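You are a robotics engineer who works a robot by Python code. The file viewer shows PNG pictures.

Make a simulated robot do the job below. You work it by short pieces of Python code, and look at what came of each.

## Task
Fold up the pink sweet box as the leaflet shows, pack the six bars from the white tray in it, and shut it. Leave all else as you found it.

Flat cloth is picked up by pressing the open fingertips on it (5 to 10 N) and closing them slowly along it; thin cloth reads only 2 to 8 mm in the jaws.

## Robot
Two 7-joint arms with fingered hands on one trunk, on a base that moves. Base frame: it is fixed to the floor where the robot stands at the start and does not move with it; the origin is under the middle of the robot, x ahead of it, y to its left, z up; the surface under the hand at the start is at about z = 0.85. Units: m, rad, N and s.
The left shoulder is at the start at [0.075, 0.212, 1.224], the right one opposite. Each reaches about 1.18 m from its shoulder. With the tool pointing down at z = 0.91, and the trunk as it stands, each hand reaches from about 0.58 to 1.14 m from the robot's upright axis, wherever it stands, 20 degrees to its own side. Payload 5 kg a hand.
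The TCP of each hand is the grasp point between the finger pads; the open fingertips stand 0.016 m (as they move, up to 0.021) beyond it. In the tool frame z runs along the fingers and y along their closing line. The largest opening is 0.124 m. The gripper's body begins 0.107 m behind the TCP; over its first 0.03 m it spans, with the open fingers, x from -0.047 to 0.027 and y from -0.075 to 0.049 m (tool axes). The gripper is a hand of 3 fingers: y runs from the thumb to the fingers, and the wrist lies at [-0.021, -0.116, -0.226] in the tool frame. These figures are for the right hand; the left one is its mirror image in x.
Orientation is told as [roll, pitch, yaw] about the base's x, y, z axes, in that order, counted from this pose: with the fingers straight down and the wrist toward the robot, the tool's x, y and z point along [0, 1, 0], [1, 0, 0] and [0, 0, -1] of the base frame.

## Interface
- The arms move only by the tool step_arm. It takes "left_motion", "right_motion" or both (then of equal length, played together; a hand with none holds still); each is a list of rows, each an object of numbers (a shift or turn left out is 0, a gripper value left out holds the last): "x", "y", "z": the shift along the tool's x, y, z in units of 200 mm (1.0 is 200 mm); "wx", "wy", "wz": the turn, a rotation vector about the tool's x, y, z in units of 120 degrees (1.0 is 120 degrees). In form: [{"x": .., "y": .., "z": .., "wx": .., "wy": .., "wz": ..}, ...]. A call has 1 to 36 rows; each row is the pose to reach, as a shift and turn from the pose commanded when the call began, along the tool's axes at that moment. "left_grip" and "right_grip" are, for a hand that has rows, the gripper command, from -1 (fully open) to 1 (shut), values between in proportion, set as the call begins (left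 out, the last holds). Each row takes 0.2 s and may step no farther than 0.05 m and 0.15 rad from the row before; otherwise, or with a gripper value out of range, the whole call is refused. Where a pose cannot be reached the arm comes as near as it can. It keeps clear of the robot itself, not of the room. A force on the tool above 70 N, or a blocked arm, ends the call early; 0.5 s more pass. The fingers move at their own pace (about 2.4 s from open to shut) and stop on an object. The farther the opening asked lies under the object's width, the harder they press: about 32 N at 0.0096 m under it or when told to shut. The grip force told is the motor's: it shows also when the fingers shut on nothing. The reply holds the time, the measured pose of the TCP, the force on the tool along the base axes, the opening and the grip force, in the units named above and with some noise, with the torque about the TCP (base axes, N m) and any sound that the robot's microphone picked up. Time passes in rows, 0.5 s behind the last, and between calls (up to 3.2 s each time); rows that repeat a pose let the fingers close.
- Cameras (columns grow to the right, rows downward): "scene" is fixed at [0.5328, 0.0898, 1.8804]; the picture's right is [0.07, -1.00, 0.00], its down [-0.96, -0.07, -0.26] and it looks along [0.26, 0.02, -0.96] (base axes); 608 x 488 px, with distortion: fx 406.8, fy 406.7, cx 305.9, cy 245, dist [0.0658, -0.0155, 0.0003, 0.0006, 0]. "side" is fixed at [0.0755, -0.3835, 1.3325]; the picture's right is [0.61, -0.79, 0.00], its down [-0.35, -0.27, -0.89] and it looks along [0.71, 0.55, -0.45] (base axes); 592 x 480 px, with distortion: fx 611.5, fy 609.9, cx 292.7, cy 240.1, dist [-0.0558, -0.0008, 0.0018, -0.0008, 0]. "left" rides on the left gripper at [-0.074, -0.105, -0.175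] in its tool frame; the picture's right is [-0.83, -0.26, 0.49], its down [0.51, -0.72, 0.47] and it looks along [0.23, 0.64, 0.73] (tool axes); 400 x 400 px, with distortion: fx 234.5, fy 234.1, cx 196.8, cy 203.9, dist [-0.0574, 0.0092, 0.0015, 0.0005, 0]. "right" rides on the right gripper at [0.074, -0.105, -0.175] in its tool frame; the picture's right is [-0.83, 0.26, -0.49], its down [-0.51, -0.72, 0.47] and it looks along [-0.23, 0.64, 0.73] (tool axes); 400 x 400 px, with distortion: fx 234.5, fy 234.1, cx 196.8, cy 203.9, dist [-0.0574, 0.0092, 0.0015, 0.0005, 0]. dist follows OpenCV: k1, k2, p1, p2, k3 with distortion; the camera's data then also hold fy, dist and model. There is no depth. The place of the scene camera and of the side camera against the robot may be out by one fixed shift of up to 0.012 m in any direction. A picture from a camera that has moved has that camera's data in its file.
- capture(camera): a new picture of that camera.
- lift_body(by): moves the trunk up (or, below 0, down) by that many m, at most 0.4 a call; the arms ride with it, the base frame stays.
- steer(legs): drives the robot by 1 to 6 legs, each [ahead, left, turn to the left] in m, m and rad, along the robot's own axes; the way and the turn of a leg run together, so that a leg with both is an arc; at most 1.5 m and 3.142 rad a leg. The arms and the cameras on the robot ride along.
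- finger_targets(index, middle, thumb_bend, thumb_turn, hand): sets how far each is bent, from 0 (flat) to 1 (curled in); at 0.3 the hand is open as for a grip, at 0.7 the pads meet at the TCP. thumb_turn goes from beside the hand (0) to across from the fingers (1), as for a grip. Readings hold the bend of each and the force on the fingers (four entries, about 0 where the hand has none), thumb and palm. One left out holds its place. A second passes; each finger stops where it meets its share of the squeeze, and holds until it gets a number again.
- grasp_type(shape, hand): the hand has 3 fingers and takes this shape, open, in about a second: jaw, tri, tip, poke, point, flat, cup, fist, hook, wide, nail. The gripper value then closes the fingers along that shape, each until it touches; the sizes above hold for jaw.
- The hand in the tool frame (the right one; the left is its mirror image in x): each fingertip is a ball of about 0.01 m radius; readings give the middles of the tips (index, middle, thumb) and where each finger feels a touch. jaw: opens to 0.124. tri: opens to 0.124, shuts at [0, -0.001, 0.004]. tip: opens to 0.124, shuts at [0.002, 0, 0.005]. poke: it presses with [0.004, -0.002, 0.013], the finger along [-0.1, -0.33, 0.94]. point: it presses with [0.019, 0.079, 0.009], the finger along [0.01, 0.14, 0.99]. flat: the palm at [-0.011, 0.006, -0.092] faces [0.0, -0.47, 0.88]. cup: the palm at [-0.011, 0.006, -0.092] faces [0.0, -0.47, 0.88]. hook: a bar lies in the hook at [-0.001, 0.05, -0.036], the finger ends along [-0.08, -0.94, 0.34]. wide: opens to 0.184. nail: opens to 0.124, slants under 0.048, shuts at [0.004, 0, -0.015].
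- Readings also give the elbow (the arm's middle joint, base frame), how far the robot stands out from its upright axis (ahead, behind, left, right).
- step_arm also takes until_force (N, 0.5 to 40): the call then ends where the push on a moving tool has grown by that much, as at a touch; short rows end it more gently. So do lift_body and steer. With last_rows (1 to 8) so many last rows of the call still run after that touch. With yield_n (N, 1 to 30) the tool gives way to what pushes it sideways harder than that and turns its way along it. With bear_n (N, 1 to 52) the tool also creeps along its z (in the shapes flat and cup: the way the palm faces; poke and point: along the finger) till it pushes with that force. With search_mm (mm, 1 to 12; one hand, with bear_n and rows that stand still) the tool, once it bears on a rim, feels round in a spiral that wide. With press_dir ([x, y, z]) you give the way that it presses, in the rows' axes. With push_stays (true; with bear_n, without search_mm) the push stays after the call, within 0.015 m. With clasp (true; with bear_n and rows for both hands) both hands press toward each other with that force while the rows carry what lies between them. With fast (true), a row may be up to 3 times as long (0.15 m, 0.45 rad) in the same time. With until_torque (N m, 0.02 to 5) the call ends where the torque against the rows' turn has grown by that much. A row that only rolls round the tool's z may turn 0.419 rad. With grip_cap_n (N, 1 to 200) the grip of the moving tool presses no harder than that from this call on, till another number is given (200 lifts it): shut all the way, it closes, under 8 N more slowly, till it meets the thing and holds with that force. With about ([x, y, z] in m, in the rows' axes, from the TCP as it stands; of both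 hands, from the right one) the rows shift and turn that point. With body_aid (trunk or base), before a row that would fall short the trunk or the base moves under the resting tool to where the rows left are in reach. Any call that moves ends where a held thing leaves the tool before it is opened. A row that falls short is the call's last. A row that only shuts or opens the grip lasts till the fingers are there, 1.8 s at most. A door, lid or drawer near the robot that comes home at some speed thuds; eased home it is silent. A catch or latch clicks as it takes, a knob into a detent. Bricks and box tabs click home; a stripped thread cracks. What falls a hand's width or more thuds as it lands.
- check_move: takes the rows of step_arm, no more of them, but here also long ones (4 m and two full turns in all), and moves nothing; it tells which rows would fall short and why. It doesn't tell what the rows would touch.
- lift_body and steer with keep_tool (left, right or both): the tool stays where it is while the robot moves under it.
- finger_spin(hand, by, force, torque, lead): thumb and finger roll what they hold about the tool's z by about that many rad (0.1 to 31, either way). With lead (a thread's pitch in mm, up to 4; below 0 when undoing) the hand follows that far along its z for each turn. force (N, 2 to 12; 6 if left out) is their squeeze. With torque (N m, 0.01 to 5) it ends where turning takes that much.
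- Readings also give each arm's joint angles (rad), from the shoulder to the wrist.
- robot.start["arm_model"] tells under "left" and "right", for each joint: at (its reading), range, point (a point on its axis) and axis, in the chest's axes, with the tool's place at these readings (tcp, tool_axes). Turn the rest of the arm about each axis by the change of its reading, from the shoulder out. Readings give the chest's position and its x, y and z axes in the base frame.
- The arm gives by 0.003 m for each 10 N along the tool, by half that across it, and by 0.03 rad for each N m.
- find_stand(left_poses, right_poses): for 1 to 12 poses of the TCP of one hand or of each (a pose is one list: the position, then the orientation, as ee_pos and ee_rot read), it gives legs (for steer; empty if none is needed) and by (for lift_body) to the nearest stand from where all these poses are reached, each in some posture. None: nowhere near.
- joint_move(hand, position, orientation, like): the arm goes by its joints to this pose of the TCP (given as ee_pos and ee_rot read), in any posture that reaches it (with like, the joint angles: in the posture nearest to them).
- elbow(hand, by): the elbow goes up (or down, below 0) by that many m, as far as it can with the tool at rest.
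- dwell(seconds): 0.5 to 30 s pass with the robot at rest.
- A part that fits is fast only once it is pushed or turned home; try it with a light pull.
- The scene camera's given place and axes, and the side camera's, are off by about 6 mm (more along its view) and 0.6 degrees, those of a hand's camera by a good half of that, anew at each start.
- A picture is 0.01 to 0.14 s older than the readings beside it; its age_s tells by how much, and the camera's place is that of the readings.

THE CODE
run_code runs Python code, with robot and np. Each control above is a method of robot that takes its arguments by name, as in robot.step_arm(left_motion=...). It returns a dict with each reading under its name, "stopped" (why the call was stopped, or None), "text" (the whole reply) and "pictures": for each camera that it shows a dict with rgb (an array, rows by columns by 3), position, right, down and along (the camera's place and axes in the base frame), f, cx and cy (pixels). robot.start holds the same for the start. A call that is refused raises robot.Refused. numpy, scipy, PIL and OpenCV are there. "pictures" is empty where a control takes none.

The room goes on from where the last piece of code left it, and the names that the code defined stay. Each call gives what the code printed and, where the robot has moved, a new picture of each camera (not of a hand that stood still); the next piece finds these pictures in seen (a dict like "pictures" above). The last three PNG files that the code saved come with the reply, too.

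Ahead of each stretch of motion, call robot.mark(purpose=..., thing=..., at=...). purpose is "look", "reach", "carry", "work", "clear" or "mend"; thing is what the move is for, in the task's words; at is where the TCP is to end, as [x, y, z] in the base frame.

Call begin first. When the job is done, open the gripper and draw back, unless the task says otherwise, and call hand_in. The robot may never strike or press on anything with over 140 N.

Request:
begin()

```text
The code runs in /workdir/runs/start0.
clock: 0.0
left_ee_pos: [0.7171, 0.3295, 1.0443]
left_ee_rot: [0.0, 0.0, 0.0]
left_force: [-1.0, -0.9, -0.5]
left_wrist_torque: [0.01, -0.01, 0.0]
left_opening: 0.1236
left_gripper_force: 0.2
left_shape: jaw
left_bend: [0.3, 0.3, 0.3, 0.97]
left_finger forces: [0.0, 0.0, 0.1, 0.1, 0.0, 0.0]
left_fingertips: [[-0.009, 0.0712, 0.0041], [0.0158, 0.0709, 0.0051], [0.0011, -0.0715, 0.0016]]
left_joint angles: [1.143, 0.529, -0.051, 2.033, 0.572, -1.944, 0.29]
left_elbow: [0.3548, 0.4547, 0.9147]
right_ee_pos: [0.6618, -0.2073, 0.9806]
right_ee_rot: [0.001, 0.001, 0.0]
right_force: [-0.3, 0.7, -0.5]
right_wrist_torque: [-0.02, -0.03, 0.02]
right_opening: 0.1237
right_gripper_force: 0.1
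right_shape: jaw
right_bend: [0.3, 0.3, 0.3, 0.97]
right_finger forces: [0.0, 0.0, 0.0, 0.0, 0.0, 0.0]
right_fingertips: [[0.0096, 0.0709, 0.0034], [-0.0158, 0.0731, 0.005], [-0.0001, -0.0724, 0.0015]]
right_joint angles: [1.005, 0.346, -0.166, 2.227, 0.347, -2.005, 0.372]
right_elbow: [0.3268, -0.3679, 0.8474]
trunk travel left (down, up): [-0.419, 0.144]
robot x, y, heading: [-0.0017, -0.0006, -0.002]
stands out: [0.812, 0.264, 0.538, 0.447]
chest position: [0.0572, -0.0001, 1.2351]
chest axes: [[0.8802, 0.0, -0.4746], [0.0, 1.0, 0.0], [0.4746, 0.0, 0.8802]]
at 0 s; pictures: scene, right, left, side
```

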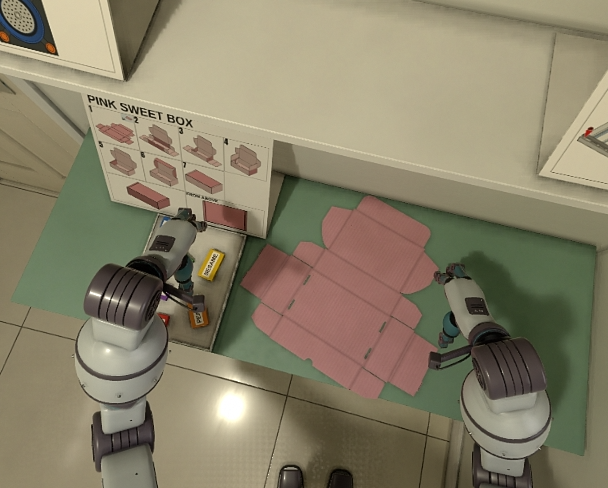

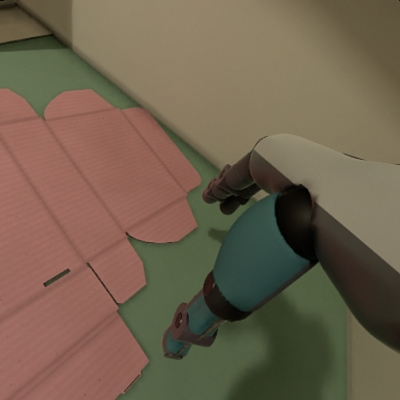

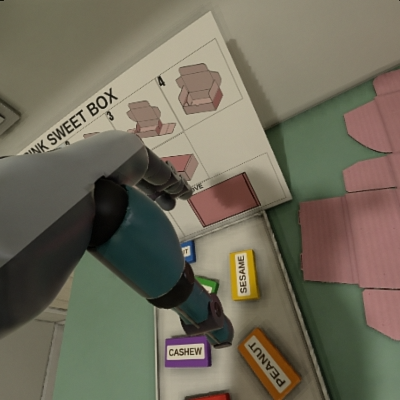

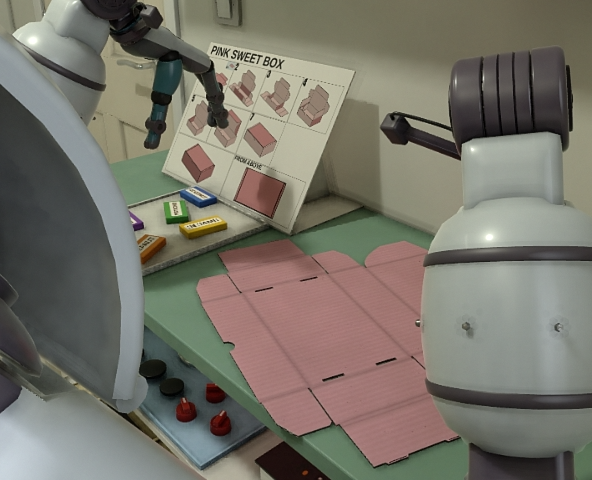

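```python
from PIL import Image
import cv2, os
print(robot.start.keys())
P=robot.start['pictures']
for k,v in P.items():
    print(k,{a:(b if a!='rgb' else b.shape) for a,b in v.items()})
def crop(im,box,s,name):
    I=Image.fromarray(im).crop(box); I=I.resize((int(I.width*s),int(I.height*s)),Image.LANCZOS); I.save(name); return I
crop(P['scene']['rgb'],(70,80,290,250),5,'a.png')
crop(P['side']['rgb'],(150,30,370,240),5,'b.png')
crop(P['scene']['rgb'],(230,180,460,410),4.5,'c.png')
print(robot.start['arm_model'])
print([m for m in dir(robot) if not m.startswith('_')])
```

```text
dict_keys(['stopped', 'text', 'clock', 'left_ee_pos', 'left_ee_rot', 'left_force', 'left_wrist_torque', 'left_opening', 'left_gripper_force', 'left_shape', 'left_bend', 'left_finger forces', 'left_fingertips', 'left_joint angles', 'left_elbow', 'right_ee_pos', 'right_ee_rot', 'right_force', 'right_wrist_torque', 'right_opening', 'right_gripper_force', 'right_shape', 'right_bend', 'right_finger forces', 'right_fingertips', 'right_joint angles', 'right_elbow', 'trunk travel left (down, up)', 'robot x, y, heading', 'stands out', 'chest position', 'chest axes', 'pictures', 'arm_model'])
scene {'position': array([0.5328, 0.0898, 1.8804]), 'right': array([ 0.0741, -0.9973,  0.    ]), 'down': array([-0.9617, -0.0714, -0.2647]), 'along': array([ 0.264 ,  0.0196, -0.9643]), 'f': 406.8, 'cx': 305.9, 'cy': 245.0, 'fy': 406.7, 'dist': array([ 0.0658, -0.0155,  0.0003,  0.0006,  0.    ]), 'model': 'radial', 'age_s': 0.04, 'rgb': (488, 608, 3)}
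right {'position': array([ 0.5558, -0.1332,  1.1556]), 'right': array([ 0.2631, -0.8297,  0.4922]), 'down': array([-0.7213, -0.508 , -0.4709]), 'along': array([ 0.6408, -0.2312, -0.7321]), 'f': 234.5, 'cx': 196.8, 'cy': 203.9, 'fy': 234.1, 'dist': array([-0.0574,  0.0092,  0.0015,  0.0005,  0.    ]), 'model': 'radial', 'age_s': 0.03, 'rgb': (400, 400, 3)}
left {'position': array([0.6118, 0.2544, 1.2196]), 'right': array([-0.2615, -0.8305, -0.4918]), 'down': array([-0.7226,  0.5062, -0.4707]), 'along': array([ 0.6398,  0.2323, -0.7326]), 'f': 234.5, 'cx': 196.8, 'cy': 203.9, 'fy': 234.1, 'dist': array([-0.0574,  0.0092,  0.0015,  0.0005,  0.    ]), 'model': 'radial', 'age_s': 0.034, 'rgb': (400, 400, 3)}
side {'position': array([ 0.0755, -0.3835,  1.3325]), 'right': array([ 0.6138, -0.7895,  0.    ]), 'down': array([-0.353 , -0.2745, -0.8944]), 'along': array([ 0.7062,  0.549 , -0.4472]), 'f': 611.5, 'cx': 292.7, 'cy': 240.1, 'fy': 609.9, 'dist': array([-0.0558, -0.0008,  0.0018, -0.0008,  0.    ]), 'model': 'radial', 'age_s': 0.023, 'rgb': (480, 592, 3)}
{'left': {'at': [1.14354, 0.52953, -0.05131, 2.03383, 0.57299, -1.94517, 0.2892], 'range': [[-1.15192, 2.96706], [-0.40143, 2.56563], [-2.56563, 2.56563], [0.03491, 2.51327], [-2.86234, 2.86234], [-2.00713, 2.00713], [-3.00197, 3.00197]], 'point': [[0.02, 0.1279, 0.0], [0.02, 0.2117, 0.0], [0.1327, 0.2842, -0.0513], [0.4115, 0.4518, -0.1388], [0.4494, 0.4298, 0.0002], [0.4616, 0.3501, 0.2895], [0.5116, 0.3501, 0.2665]], 'axis': [[0.0, -1.0, 0.0], [0.4144, 0.0, 0.9101], [-0.7855, -0.5051, 0.3576], [0.4378, -0.8619, -0.2557], [-0.0405, 0.2653, -0.9633], [-0.119, -0.9585, -0.2589], [-0.9086, 0.0, 0.4177]], 'slides': [False, False, False, False, False, False, False], 'tcp': [0.6705, 0.3288, 0.1459], 'tool_axes': [[-0.0001, 1.0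, -0.0002], [0.8804, 0.0002, 0.4742], [0.4742, -0.0001, -0.8804]]}, 'right': {'at': [1.00548, 0.34488, -0.16546, 2.22721, 0.34662, -2.00469, 0.37123], 'range': [[-1.15192, 2.96706], [-0.40143, 2.56563], [-2.56563, 2.56563], [0.03491, 2.51327], [-2.86234, 2.86234], [-2.00713, 2.00713], [-3.00197, 3.00197]], 'point': [[0.02, -0.128, 0.0], [0.02, -0.2117, 0.0], [0.1341, -0.2603, -0.0723], [0.4209, -0.3679, -0.2123], [0.4519, -0.3277, -0.0757], [0.4432, -0.2288, 0.2078], [0.4932, -0.2288, 0.1848]], 'axis': [[0.0, -1.0, 0.0], [-0.5356, 0.0, -0.8445], [0.7947, -0.3381, -0.5041], [-0.1935, -0.9283, 0.3177], [-0.0292, 0.3291, 0.9438], [0.1513, -0.9319, 0.3296], [0.9088, -0.0001, -0.4173]], 'slides': [False, False, False, False, False, False, False], 'tcp': [0.6521, -0.2075, 0.0642], 'tool_axes': [[0.0001, 1.0, 0.0], [0.8802, -0.0001, 0.4746], [0.4746, 0.0, -0.8802]]}}
['Refused', 'start']
at 0 s; pictures: a.png, b.png, c.png
```

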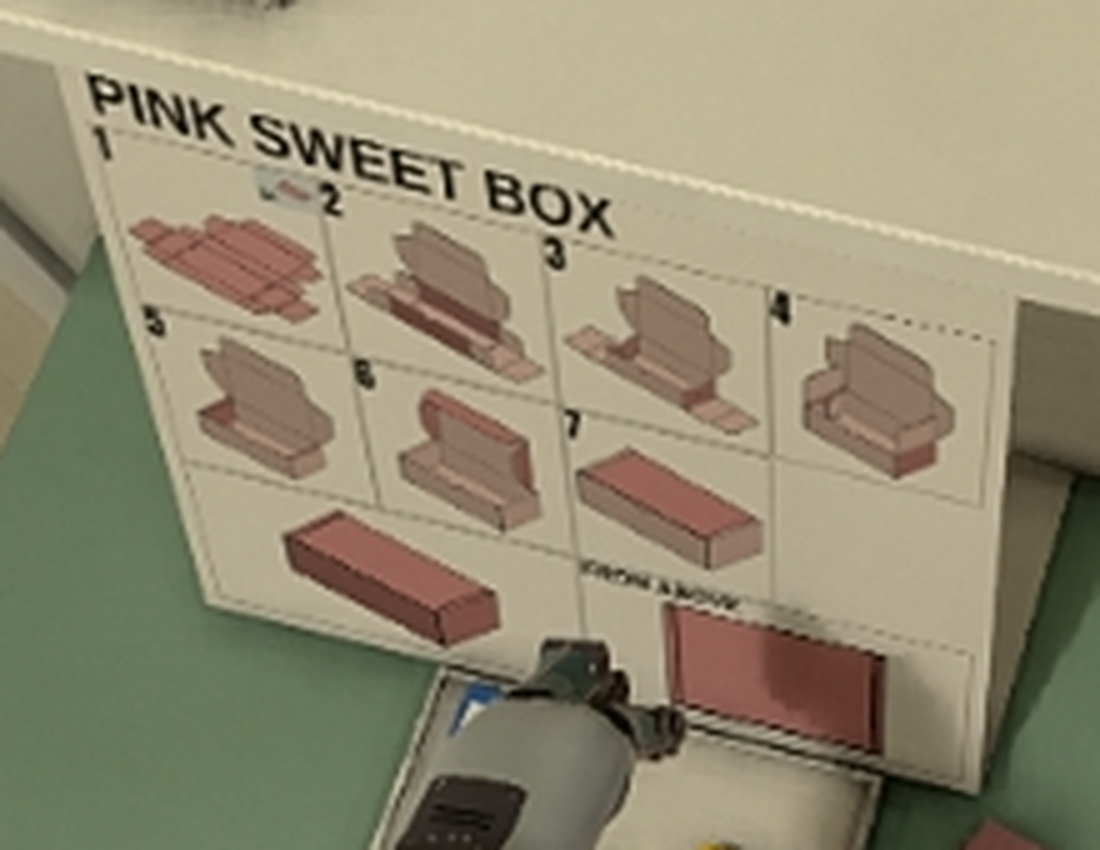

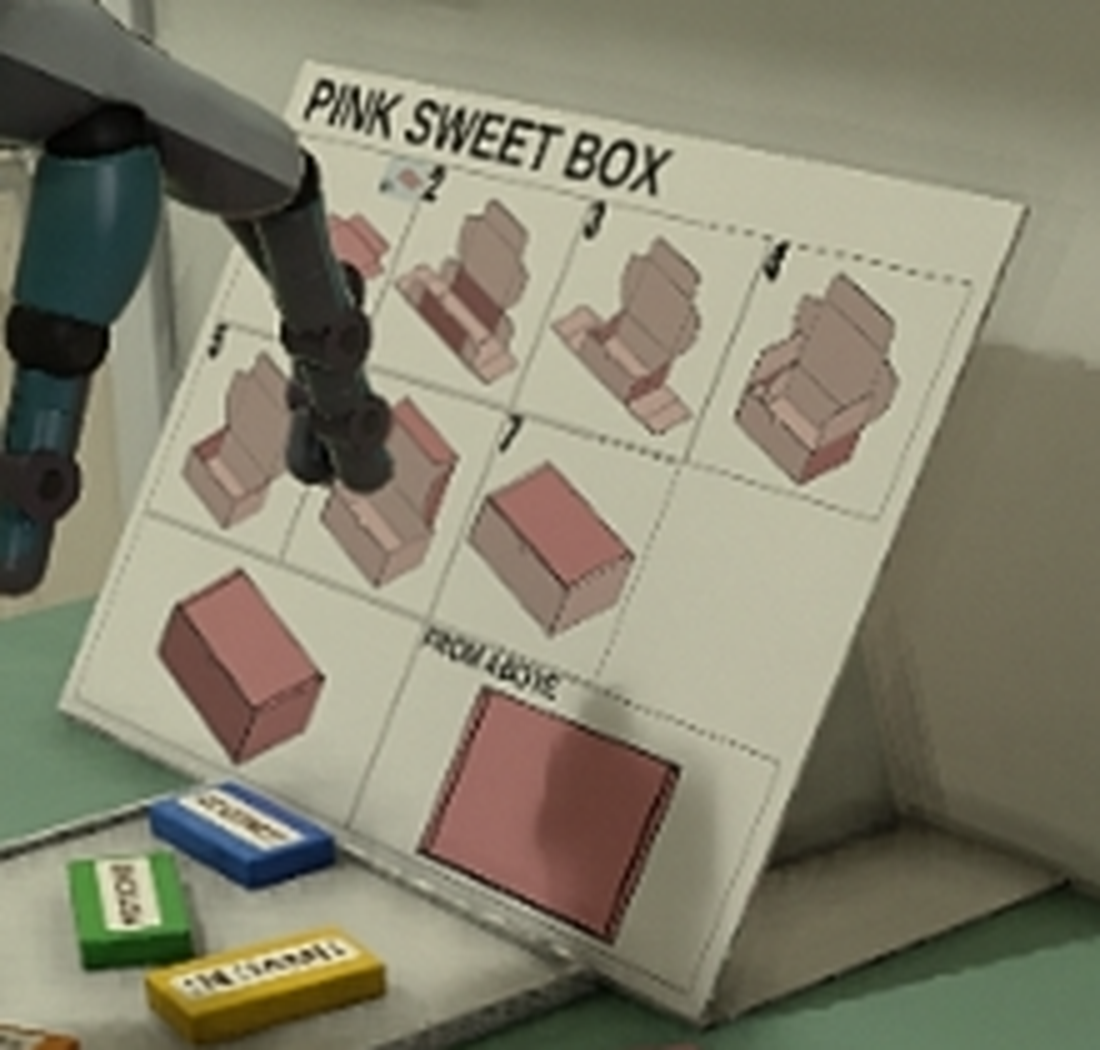

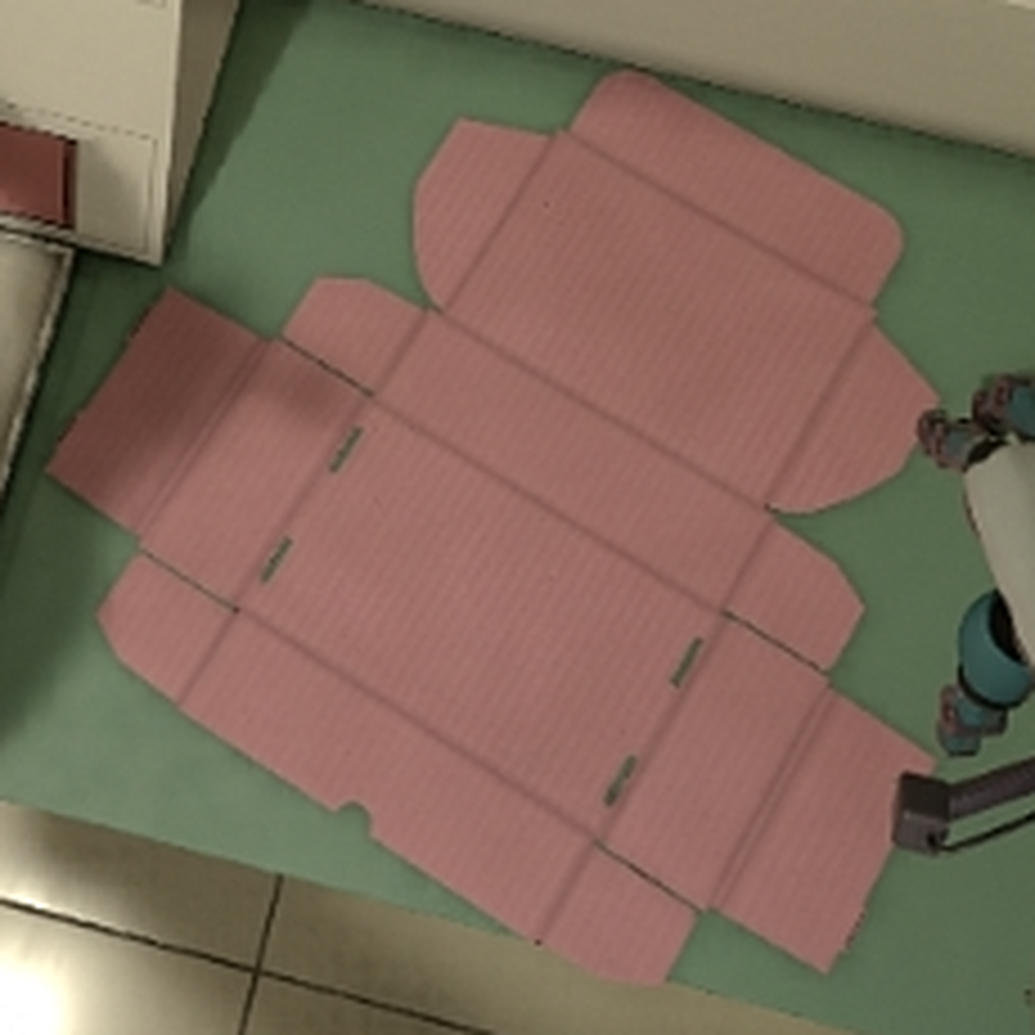

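```python
import time
from scipy.spatial.transform import Rotation as Rot
def cap(c,n=1):
    ims=[]
    for i in range(n):
        r=robot.capture(camera=c); p=r['pictures'][c]; ims.append(p['rgb'].astype(float))
    p=dict(p); p['rgb']=np.clip(np.mean(ims,0),0,255).astype(np.uint8); return p
def proj(p,X):
    X=np.atleast_2d(np.array(X,float))-p['position']
    x=X@p['right'];y=X@p['down'];z=X@p['along']
    x=x/z;y=y/z;k1,k2,p1,p2,k3=p['dist'];r2=x*x+y*y
    f=1+k1*r2+k2*r2*r2+k3*r2**3
    xd=x*f+2*p1*x*y+p2*(r2+2*x*x);yd=y*f+p1*(r2+2*y*y)+2*p2*x*y
    return np.stack([p['f']*xd+p['cx'],p['fy']*yd+p['cy']],-1)
def ray(p,uv):
    K=np.array([[p['f'],0,p['cx']],[0,p['fy'],p['cy']],[0,0,1]])
    n=cv2.undistortPoints(np.array(uv,float).reshape(-1,1,2),K,np.array(p['dist'])).reshape(-1,2)
    d=n[:,:1]*p['right']+n[:,1:]*p['down']+p['along']
    return d/np.linalg.norm(d,axis=1,keepdims=True)
def onz(p,uv,z):
    d=ray(p,uv); t=(z-p['position'][2])/d[:,2]
    return p['position']+d*t[:,None]
def tri(ps,uvs):
    A=np.zeros((3,3));b=np.zeros(3)
    for p,uv in zip(ps,uvs):
        d=ray(p,uv)[0];M=np.eye(3)-np.outer(d,d);A+=M;b+=M@p['position']
    X=np.linalg.solve(A,b)
    return X,[np.round(proj(p,X)[0]-uv,1) for p,uv in zip(ps,uvs)]
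def rect(p,O,ex,ey,xr,yr,res):
    # image: columns along ex, rows along -ey
    us=np.arange(xr[0],xr[1],res);vs=np.arange(yr[1],yr[0],-res)
    U,V=np.meshgrid(us,vs)
    X=np.array(O)+U.reshape(-1,1)*np.array(ex)+V.reshape(-1,1)*np.array(ey)
    uv=proj(p,X).astype(np.float32).reshape(len(vs),len(us),2)
    return cv2.remap(p['rgb'],uv[...,0],uv[...,1],cv2.INTER_CUBIC)
t=time.time()
S0={c:cap(c,6) for c in ['scene','side','left','right']}
print(time.time()-t)
r=robot.capture(camera='scene');print(r['text'])
sc=S0['scene'];sd=S0['side']
def cu(x,y): return (230+(x+.5)/4.5-.5,180+(y+.5)/4.5-.5)
pairs=[(cu(345,449),(306,279)),(cu(276,559),(264.5,289.5)),(cu(688,662),(386,362)),(cu(620,780),(333,377.5)),(cu(828,972),(374,467)),(cu(48,468),(219,254))]
for a,b in pairs: print(tri([sc,sd],[a,b]))
crop(sd['rgb'],(180,220,470,480),4,'a.png')
crop(S0['left']['rgb'],(0,0,400,400),3,'b.png')
crop(S0['right']['rgb'],(0,0,400,400),3,'c.png')
```

```text
20.089654445648193
taken
(array([0.72421126, 0.09992707, 0.86100776]), [array([ 1.2, -0.9]), array([-2.5,  0.3])])
(array([0.66128667, 0.13226046, 0.86026592]), [array([ 1.8, -1.5]), array([-3.9,  0.3])])
(array([ 0.62229686, -0.09734033,  0.85889838]), [array([ 2.1, -1.3]), array([-4.7,  0.6])])
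(array([ 0.55777424, -0.06208613,  0.85887788]), [array([ 2. , -1.5]), array([-5. ,  0.5])])
(array([ 0.47044546, -0.17248702,  0.85676864]), [array([ 2. , -1.4]), array([-5.6,  0.6])])
(array([0.7025617 , 0.26493703, 0.85998041]), [array([ 1.6, -1.4]), array([-3.2,  0.2])])
at 0 s; pictures: a.png, b.png, c.png
```

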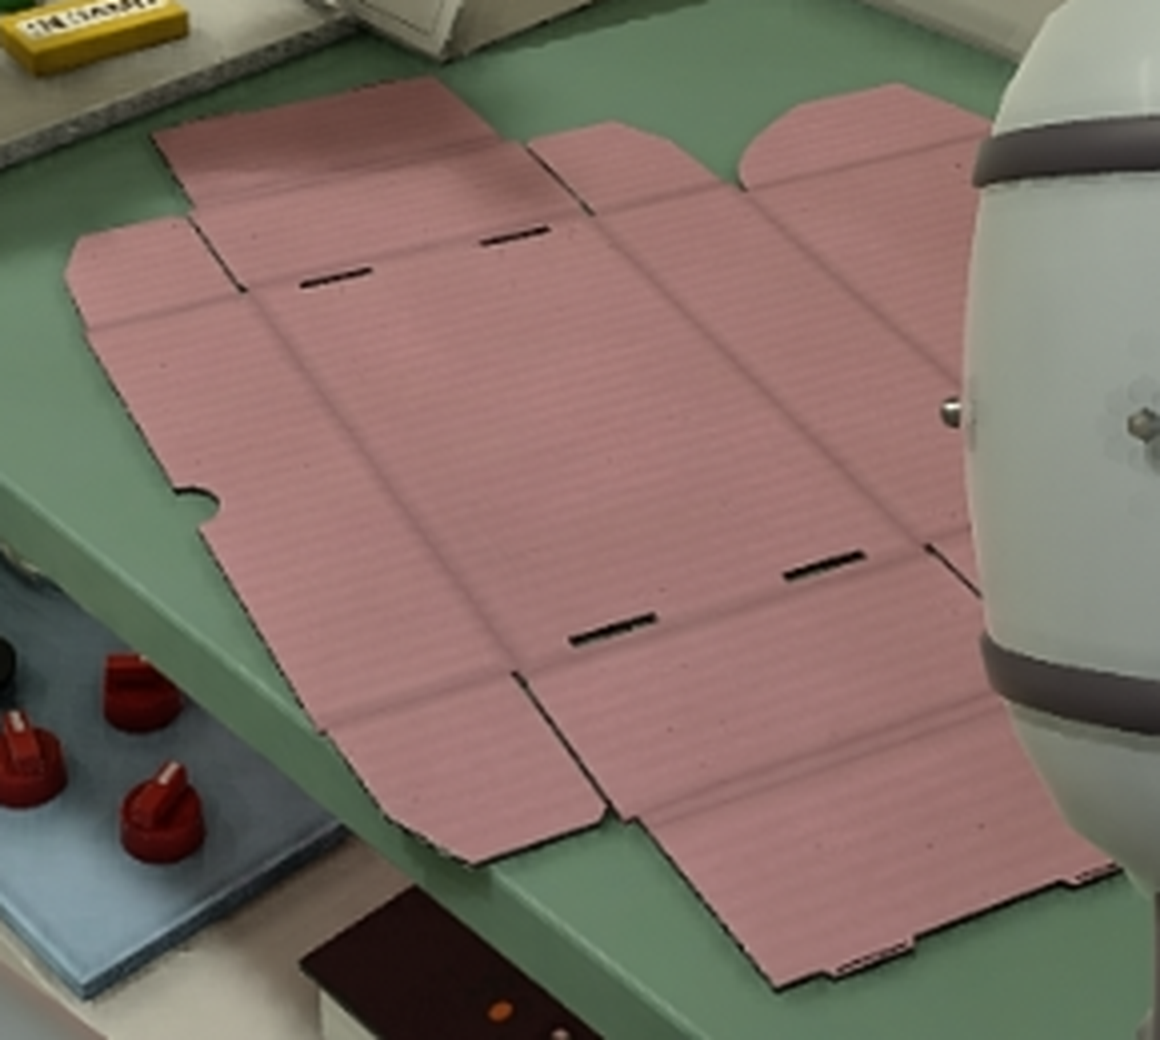

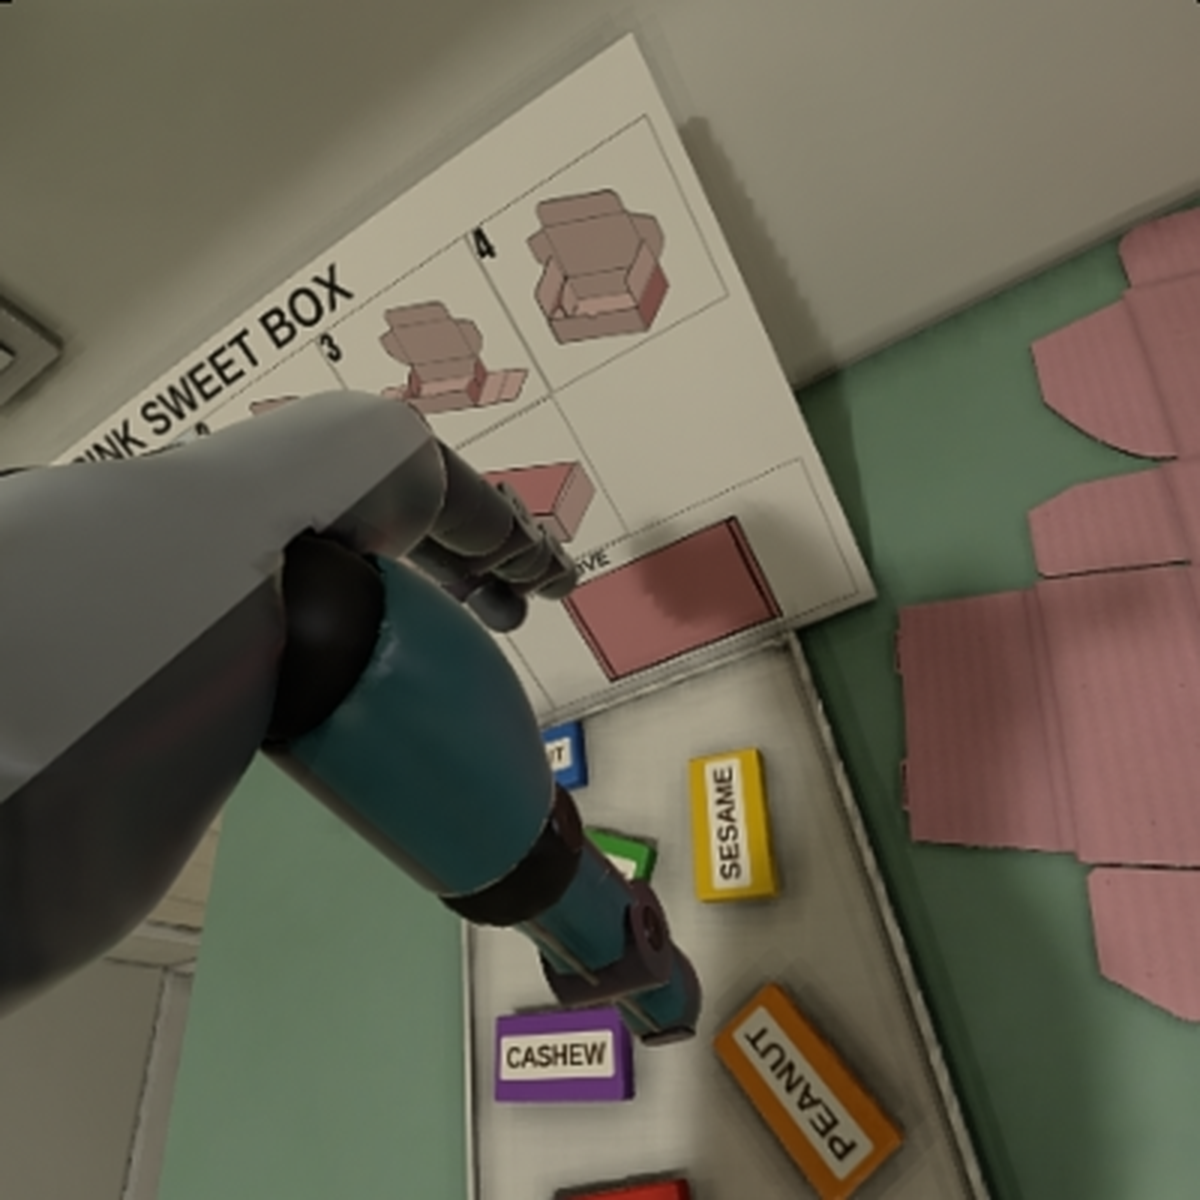

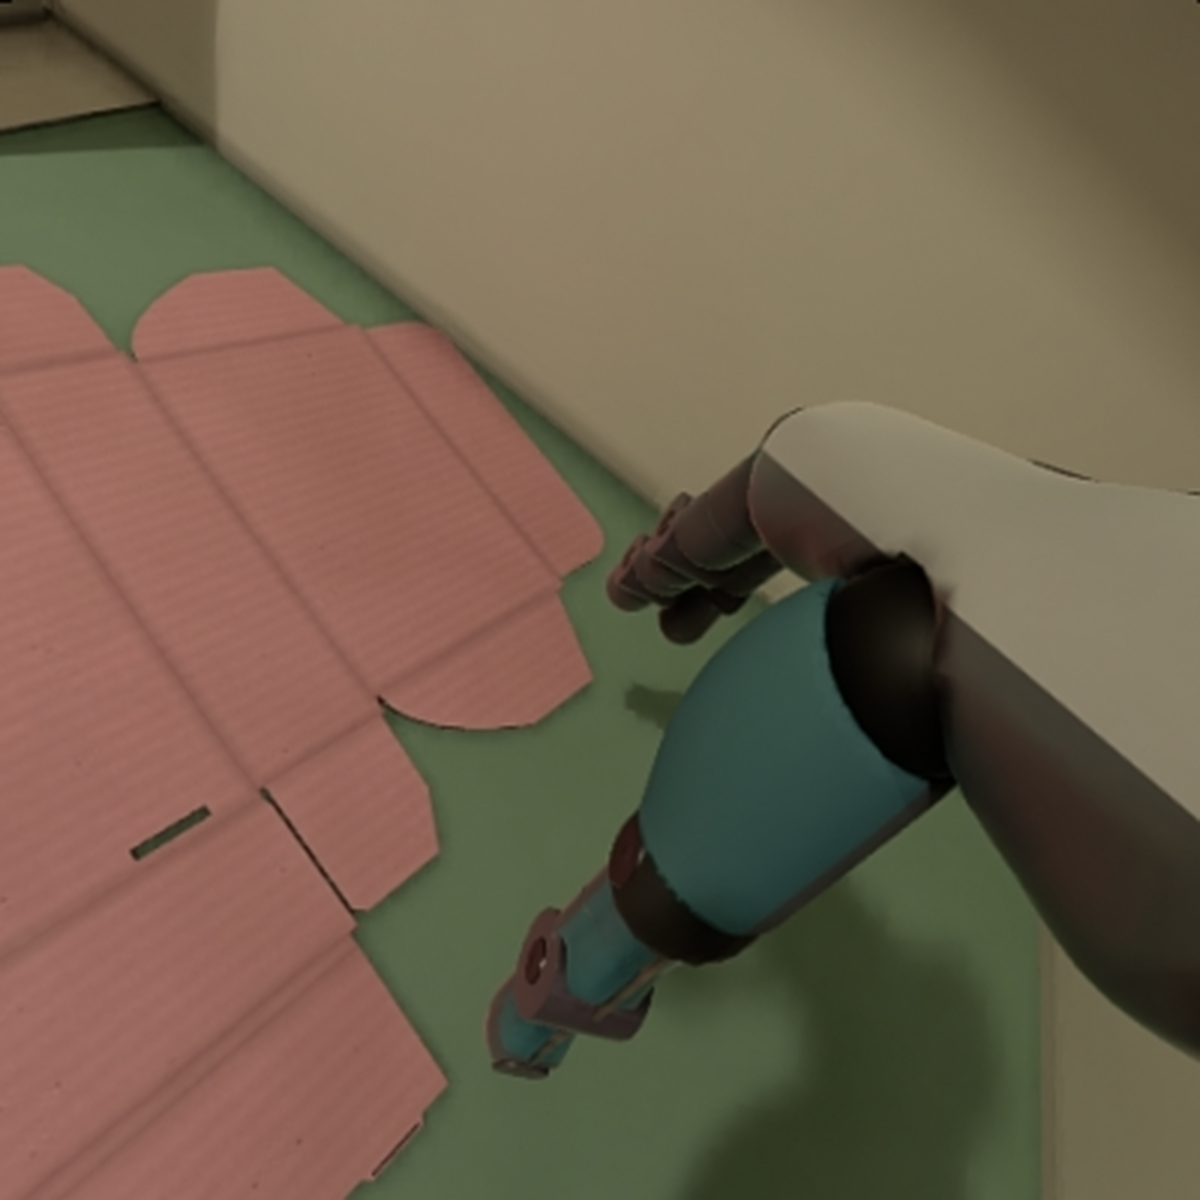

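```python
from PIL import ImageDraw
def grid(im,xr,yr,res,step=0.05,name=None,col=(255,255,0)):
    I=Image.fromarray(im).convert('RGB');d=ImageDraw.Draw(I,'RGBA')
    for u in np.arange(np.ceil(xr[0]/step)*step,xr[1],step):
        c=(u-xr[0])/res;d.line([(c,0),(c,I.height)],fill=col+(70,));d.text((c+2,2),'%.2f'%u,fill=col)
    for v in np.arange(np.ceil(yr[0]/step)*step,yr[1],step):
        c=(yr[1]-v)/res;d.line([(0,c),(I.width,c)],fill=col+(70,));d.text((2,c+2),'%.2f'%v,fill=col)
    if name:I.save(name)
    return I
xr=(-0.55,0.55);yr=(0.3,1.1);res=0.0008
for n,c in zip('abc',['scene','side','right']):
    grid(rect(S0[c],[0,0,0.853],[0,-1,0],[1,0,0],xr,yr,res),xr,yr,res,name=n+'.png')
```

```text
at 0 s; pictures: a.png, b.png, c.png
```

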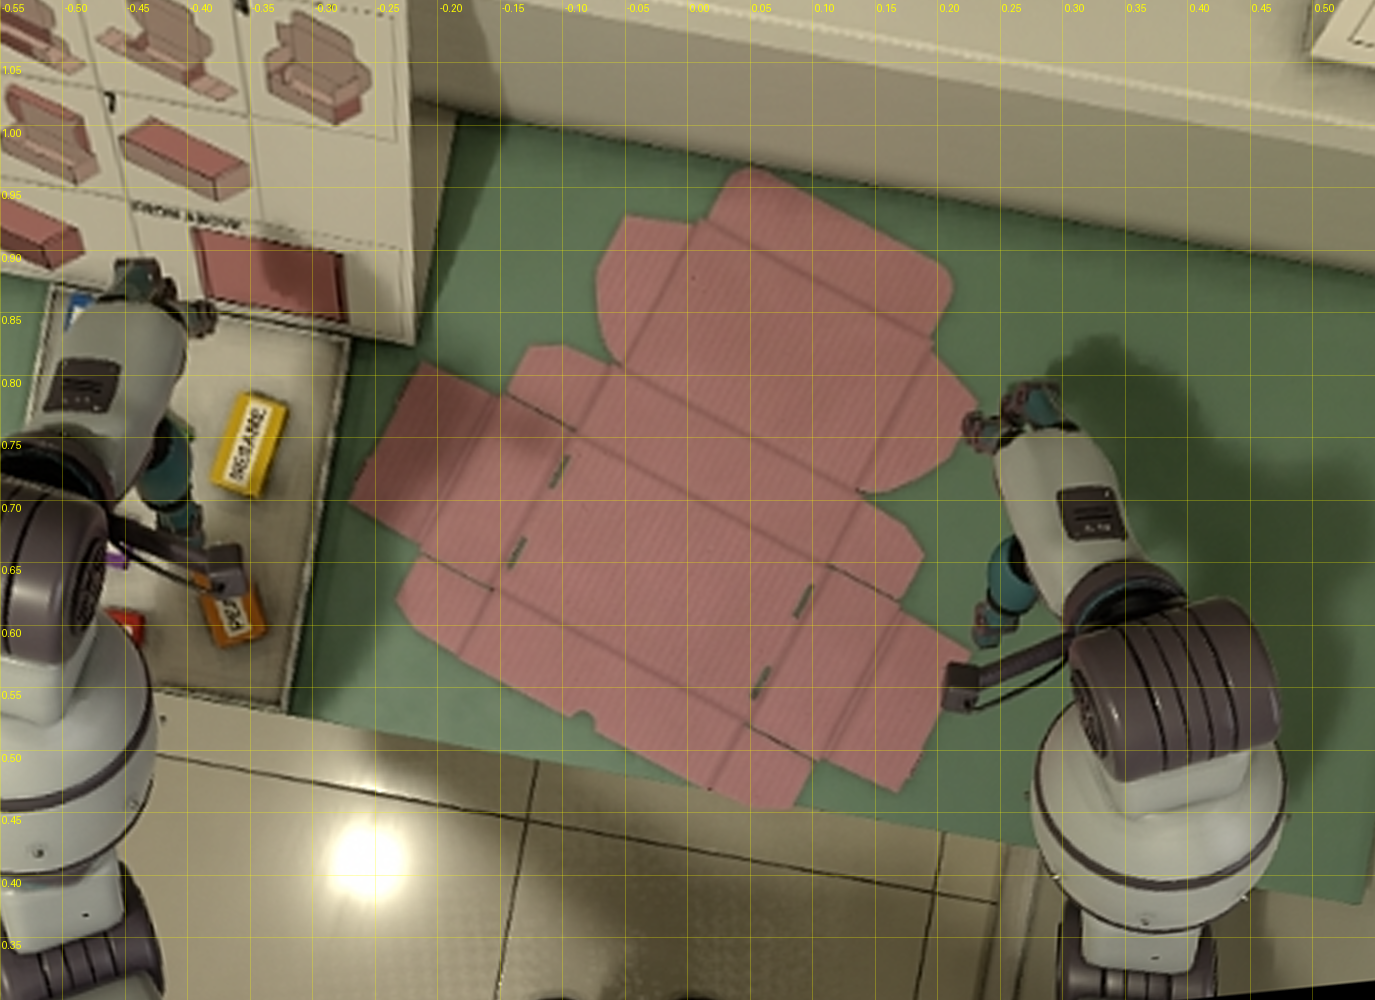

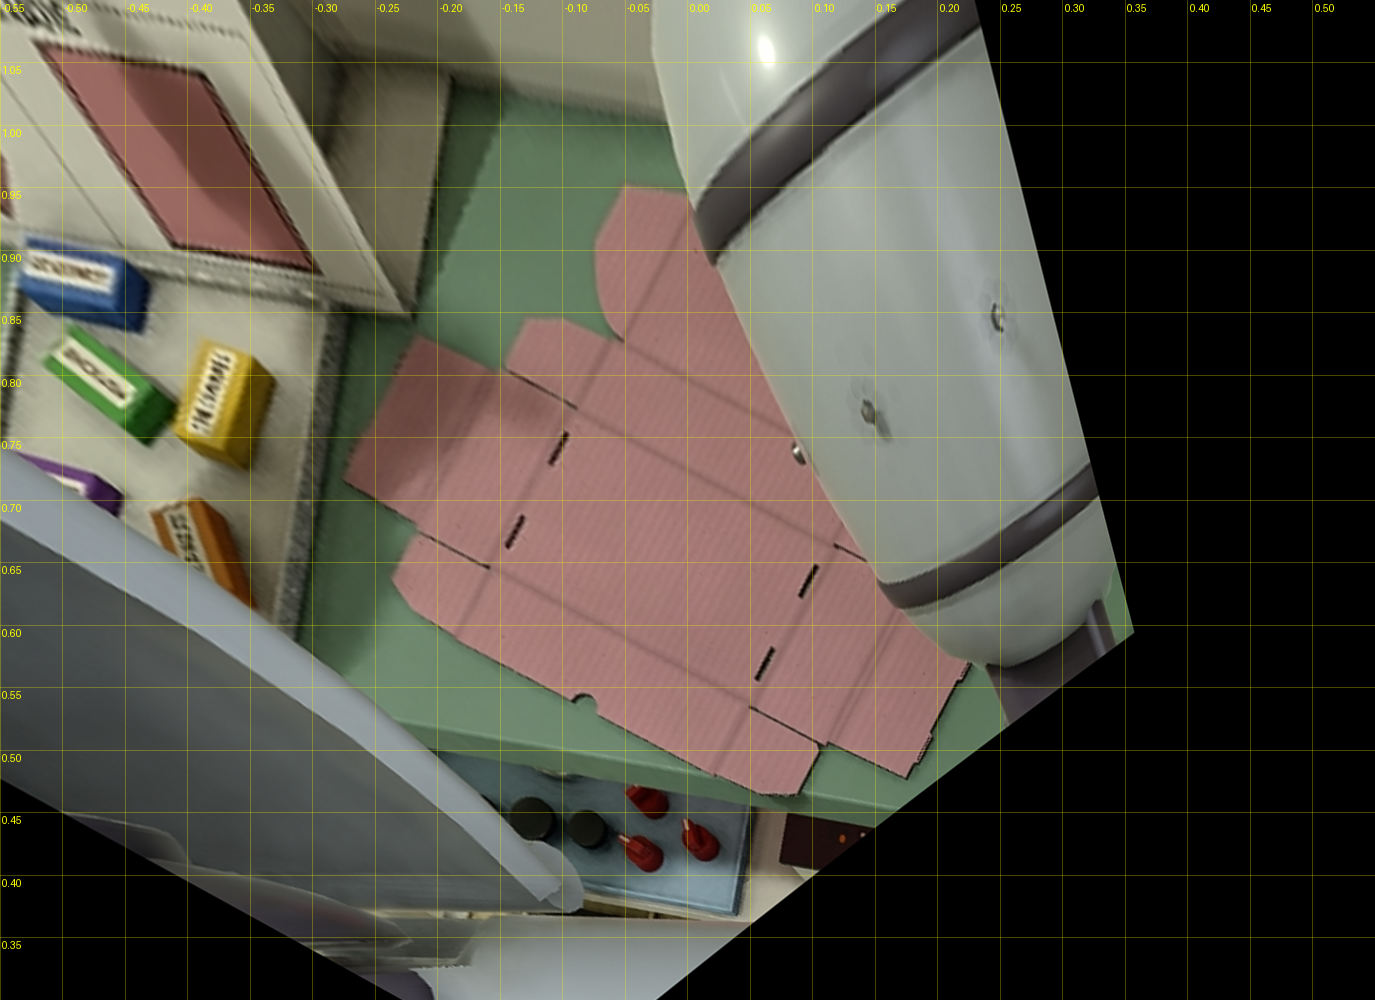

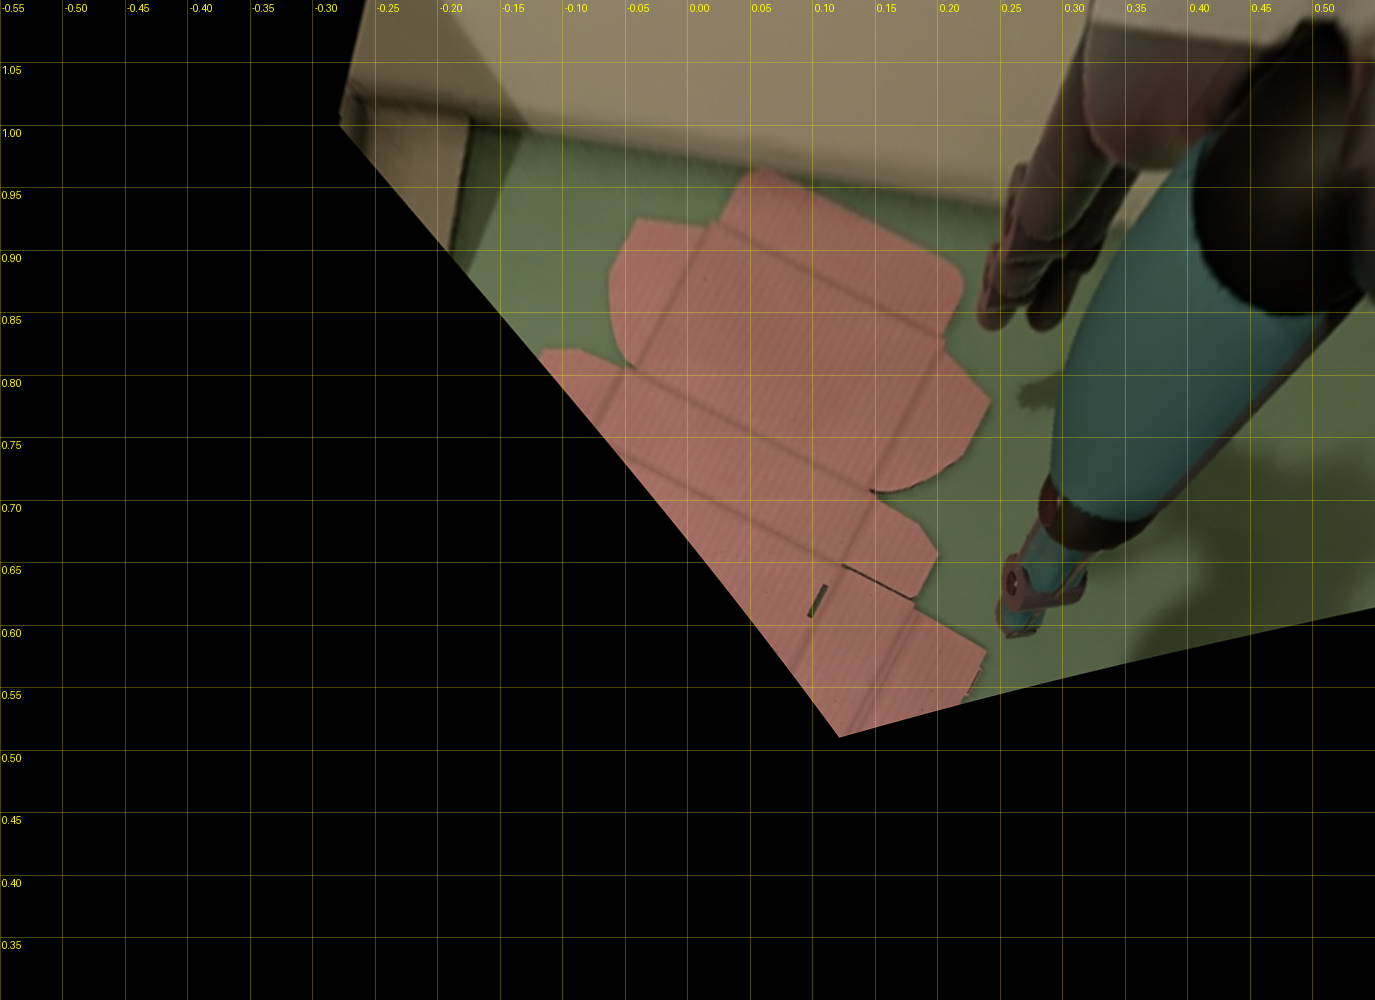

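```python
def boxframe(x,y,th,z=0.853):
    # th: heading of the box's v axis (toward the lid) from base x
    ev=np.array([np.cos(th),np.sin(th),0]);eu=np.array([np.sin(th),-np.cos(th),0])
    return np.array([x,y,z]),eu,ev
O,eu,ev=boxframe(0.6375,0.0205,np.radians(-28))
xr=(-0.28,0.28);yr=(-0.16,0.36);res=0.0004
for n,c in zip('abc',['scene','side','right']):
    im=rect(S0[c],O,eu,ev,xr,yr,res)
    im=np.clip((im.astype(float)-100)*1.8+120,0,255).astype(np.uint8)
    grid(im,xr,yr,res,name=n+'.png')
```

```text
at 0 s; pictures: a.png, b.png, c.png
```

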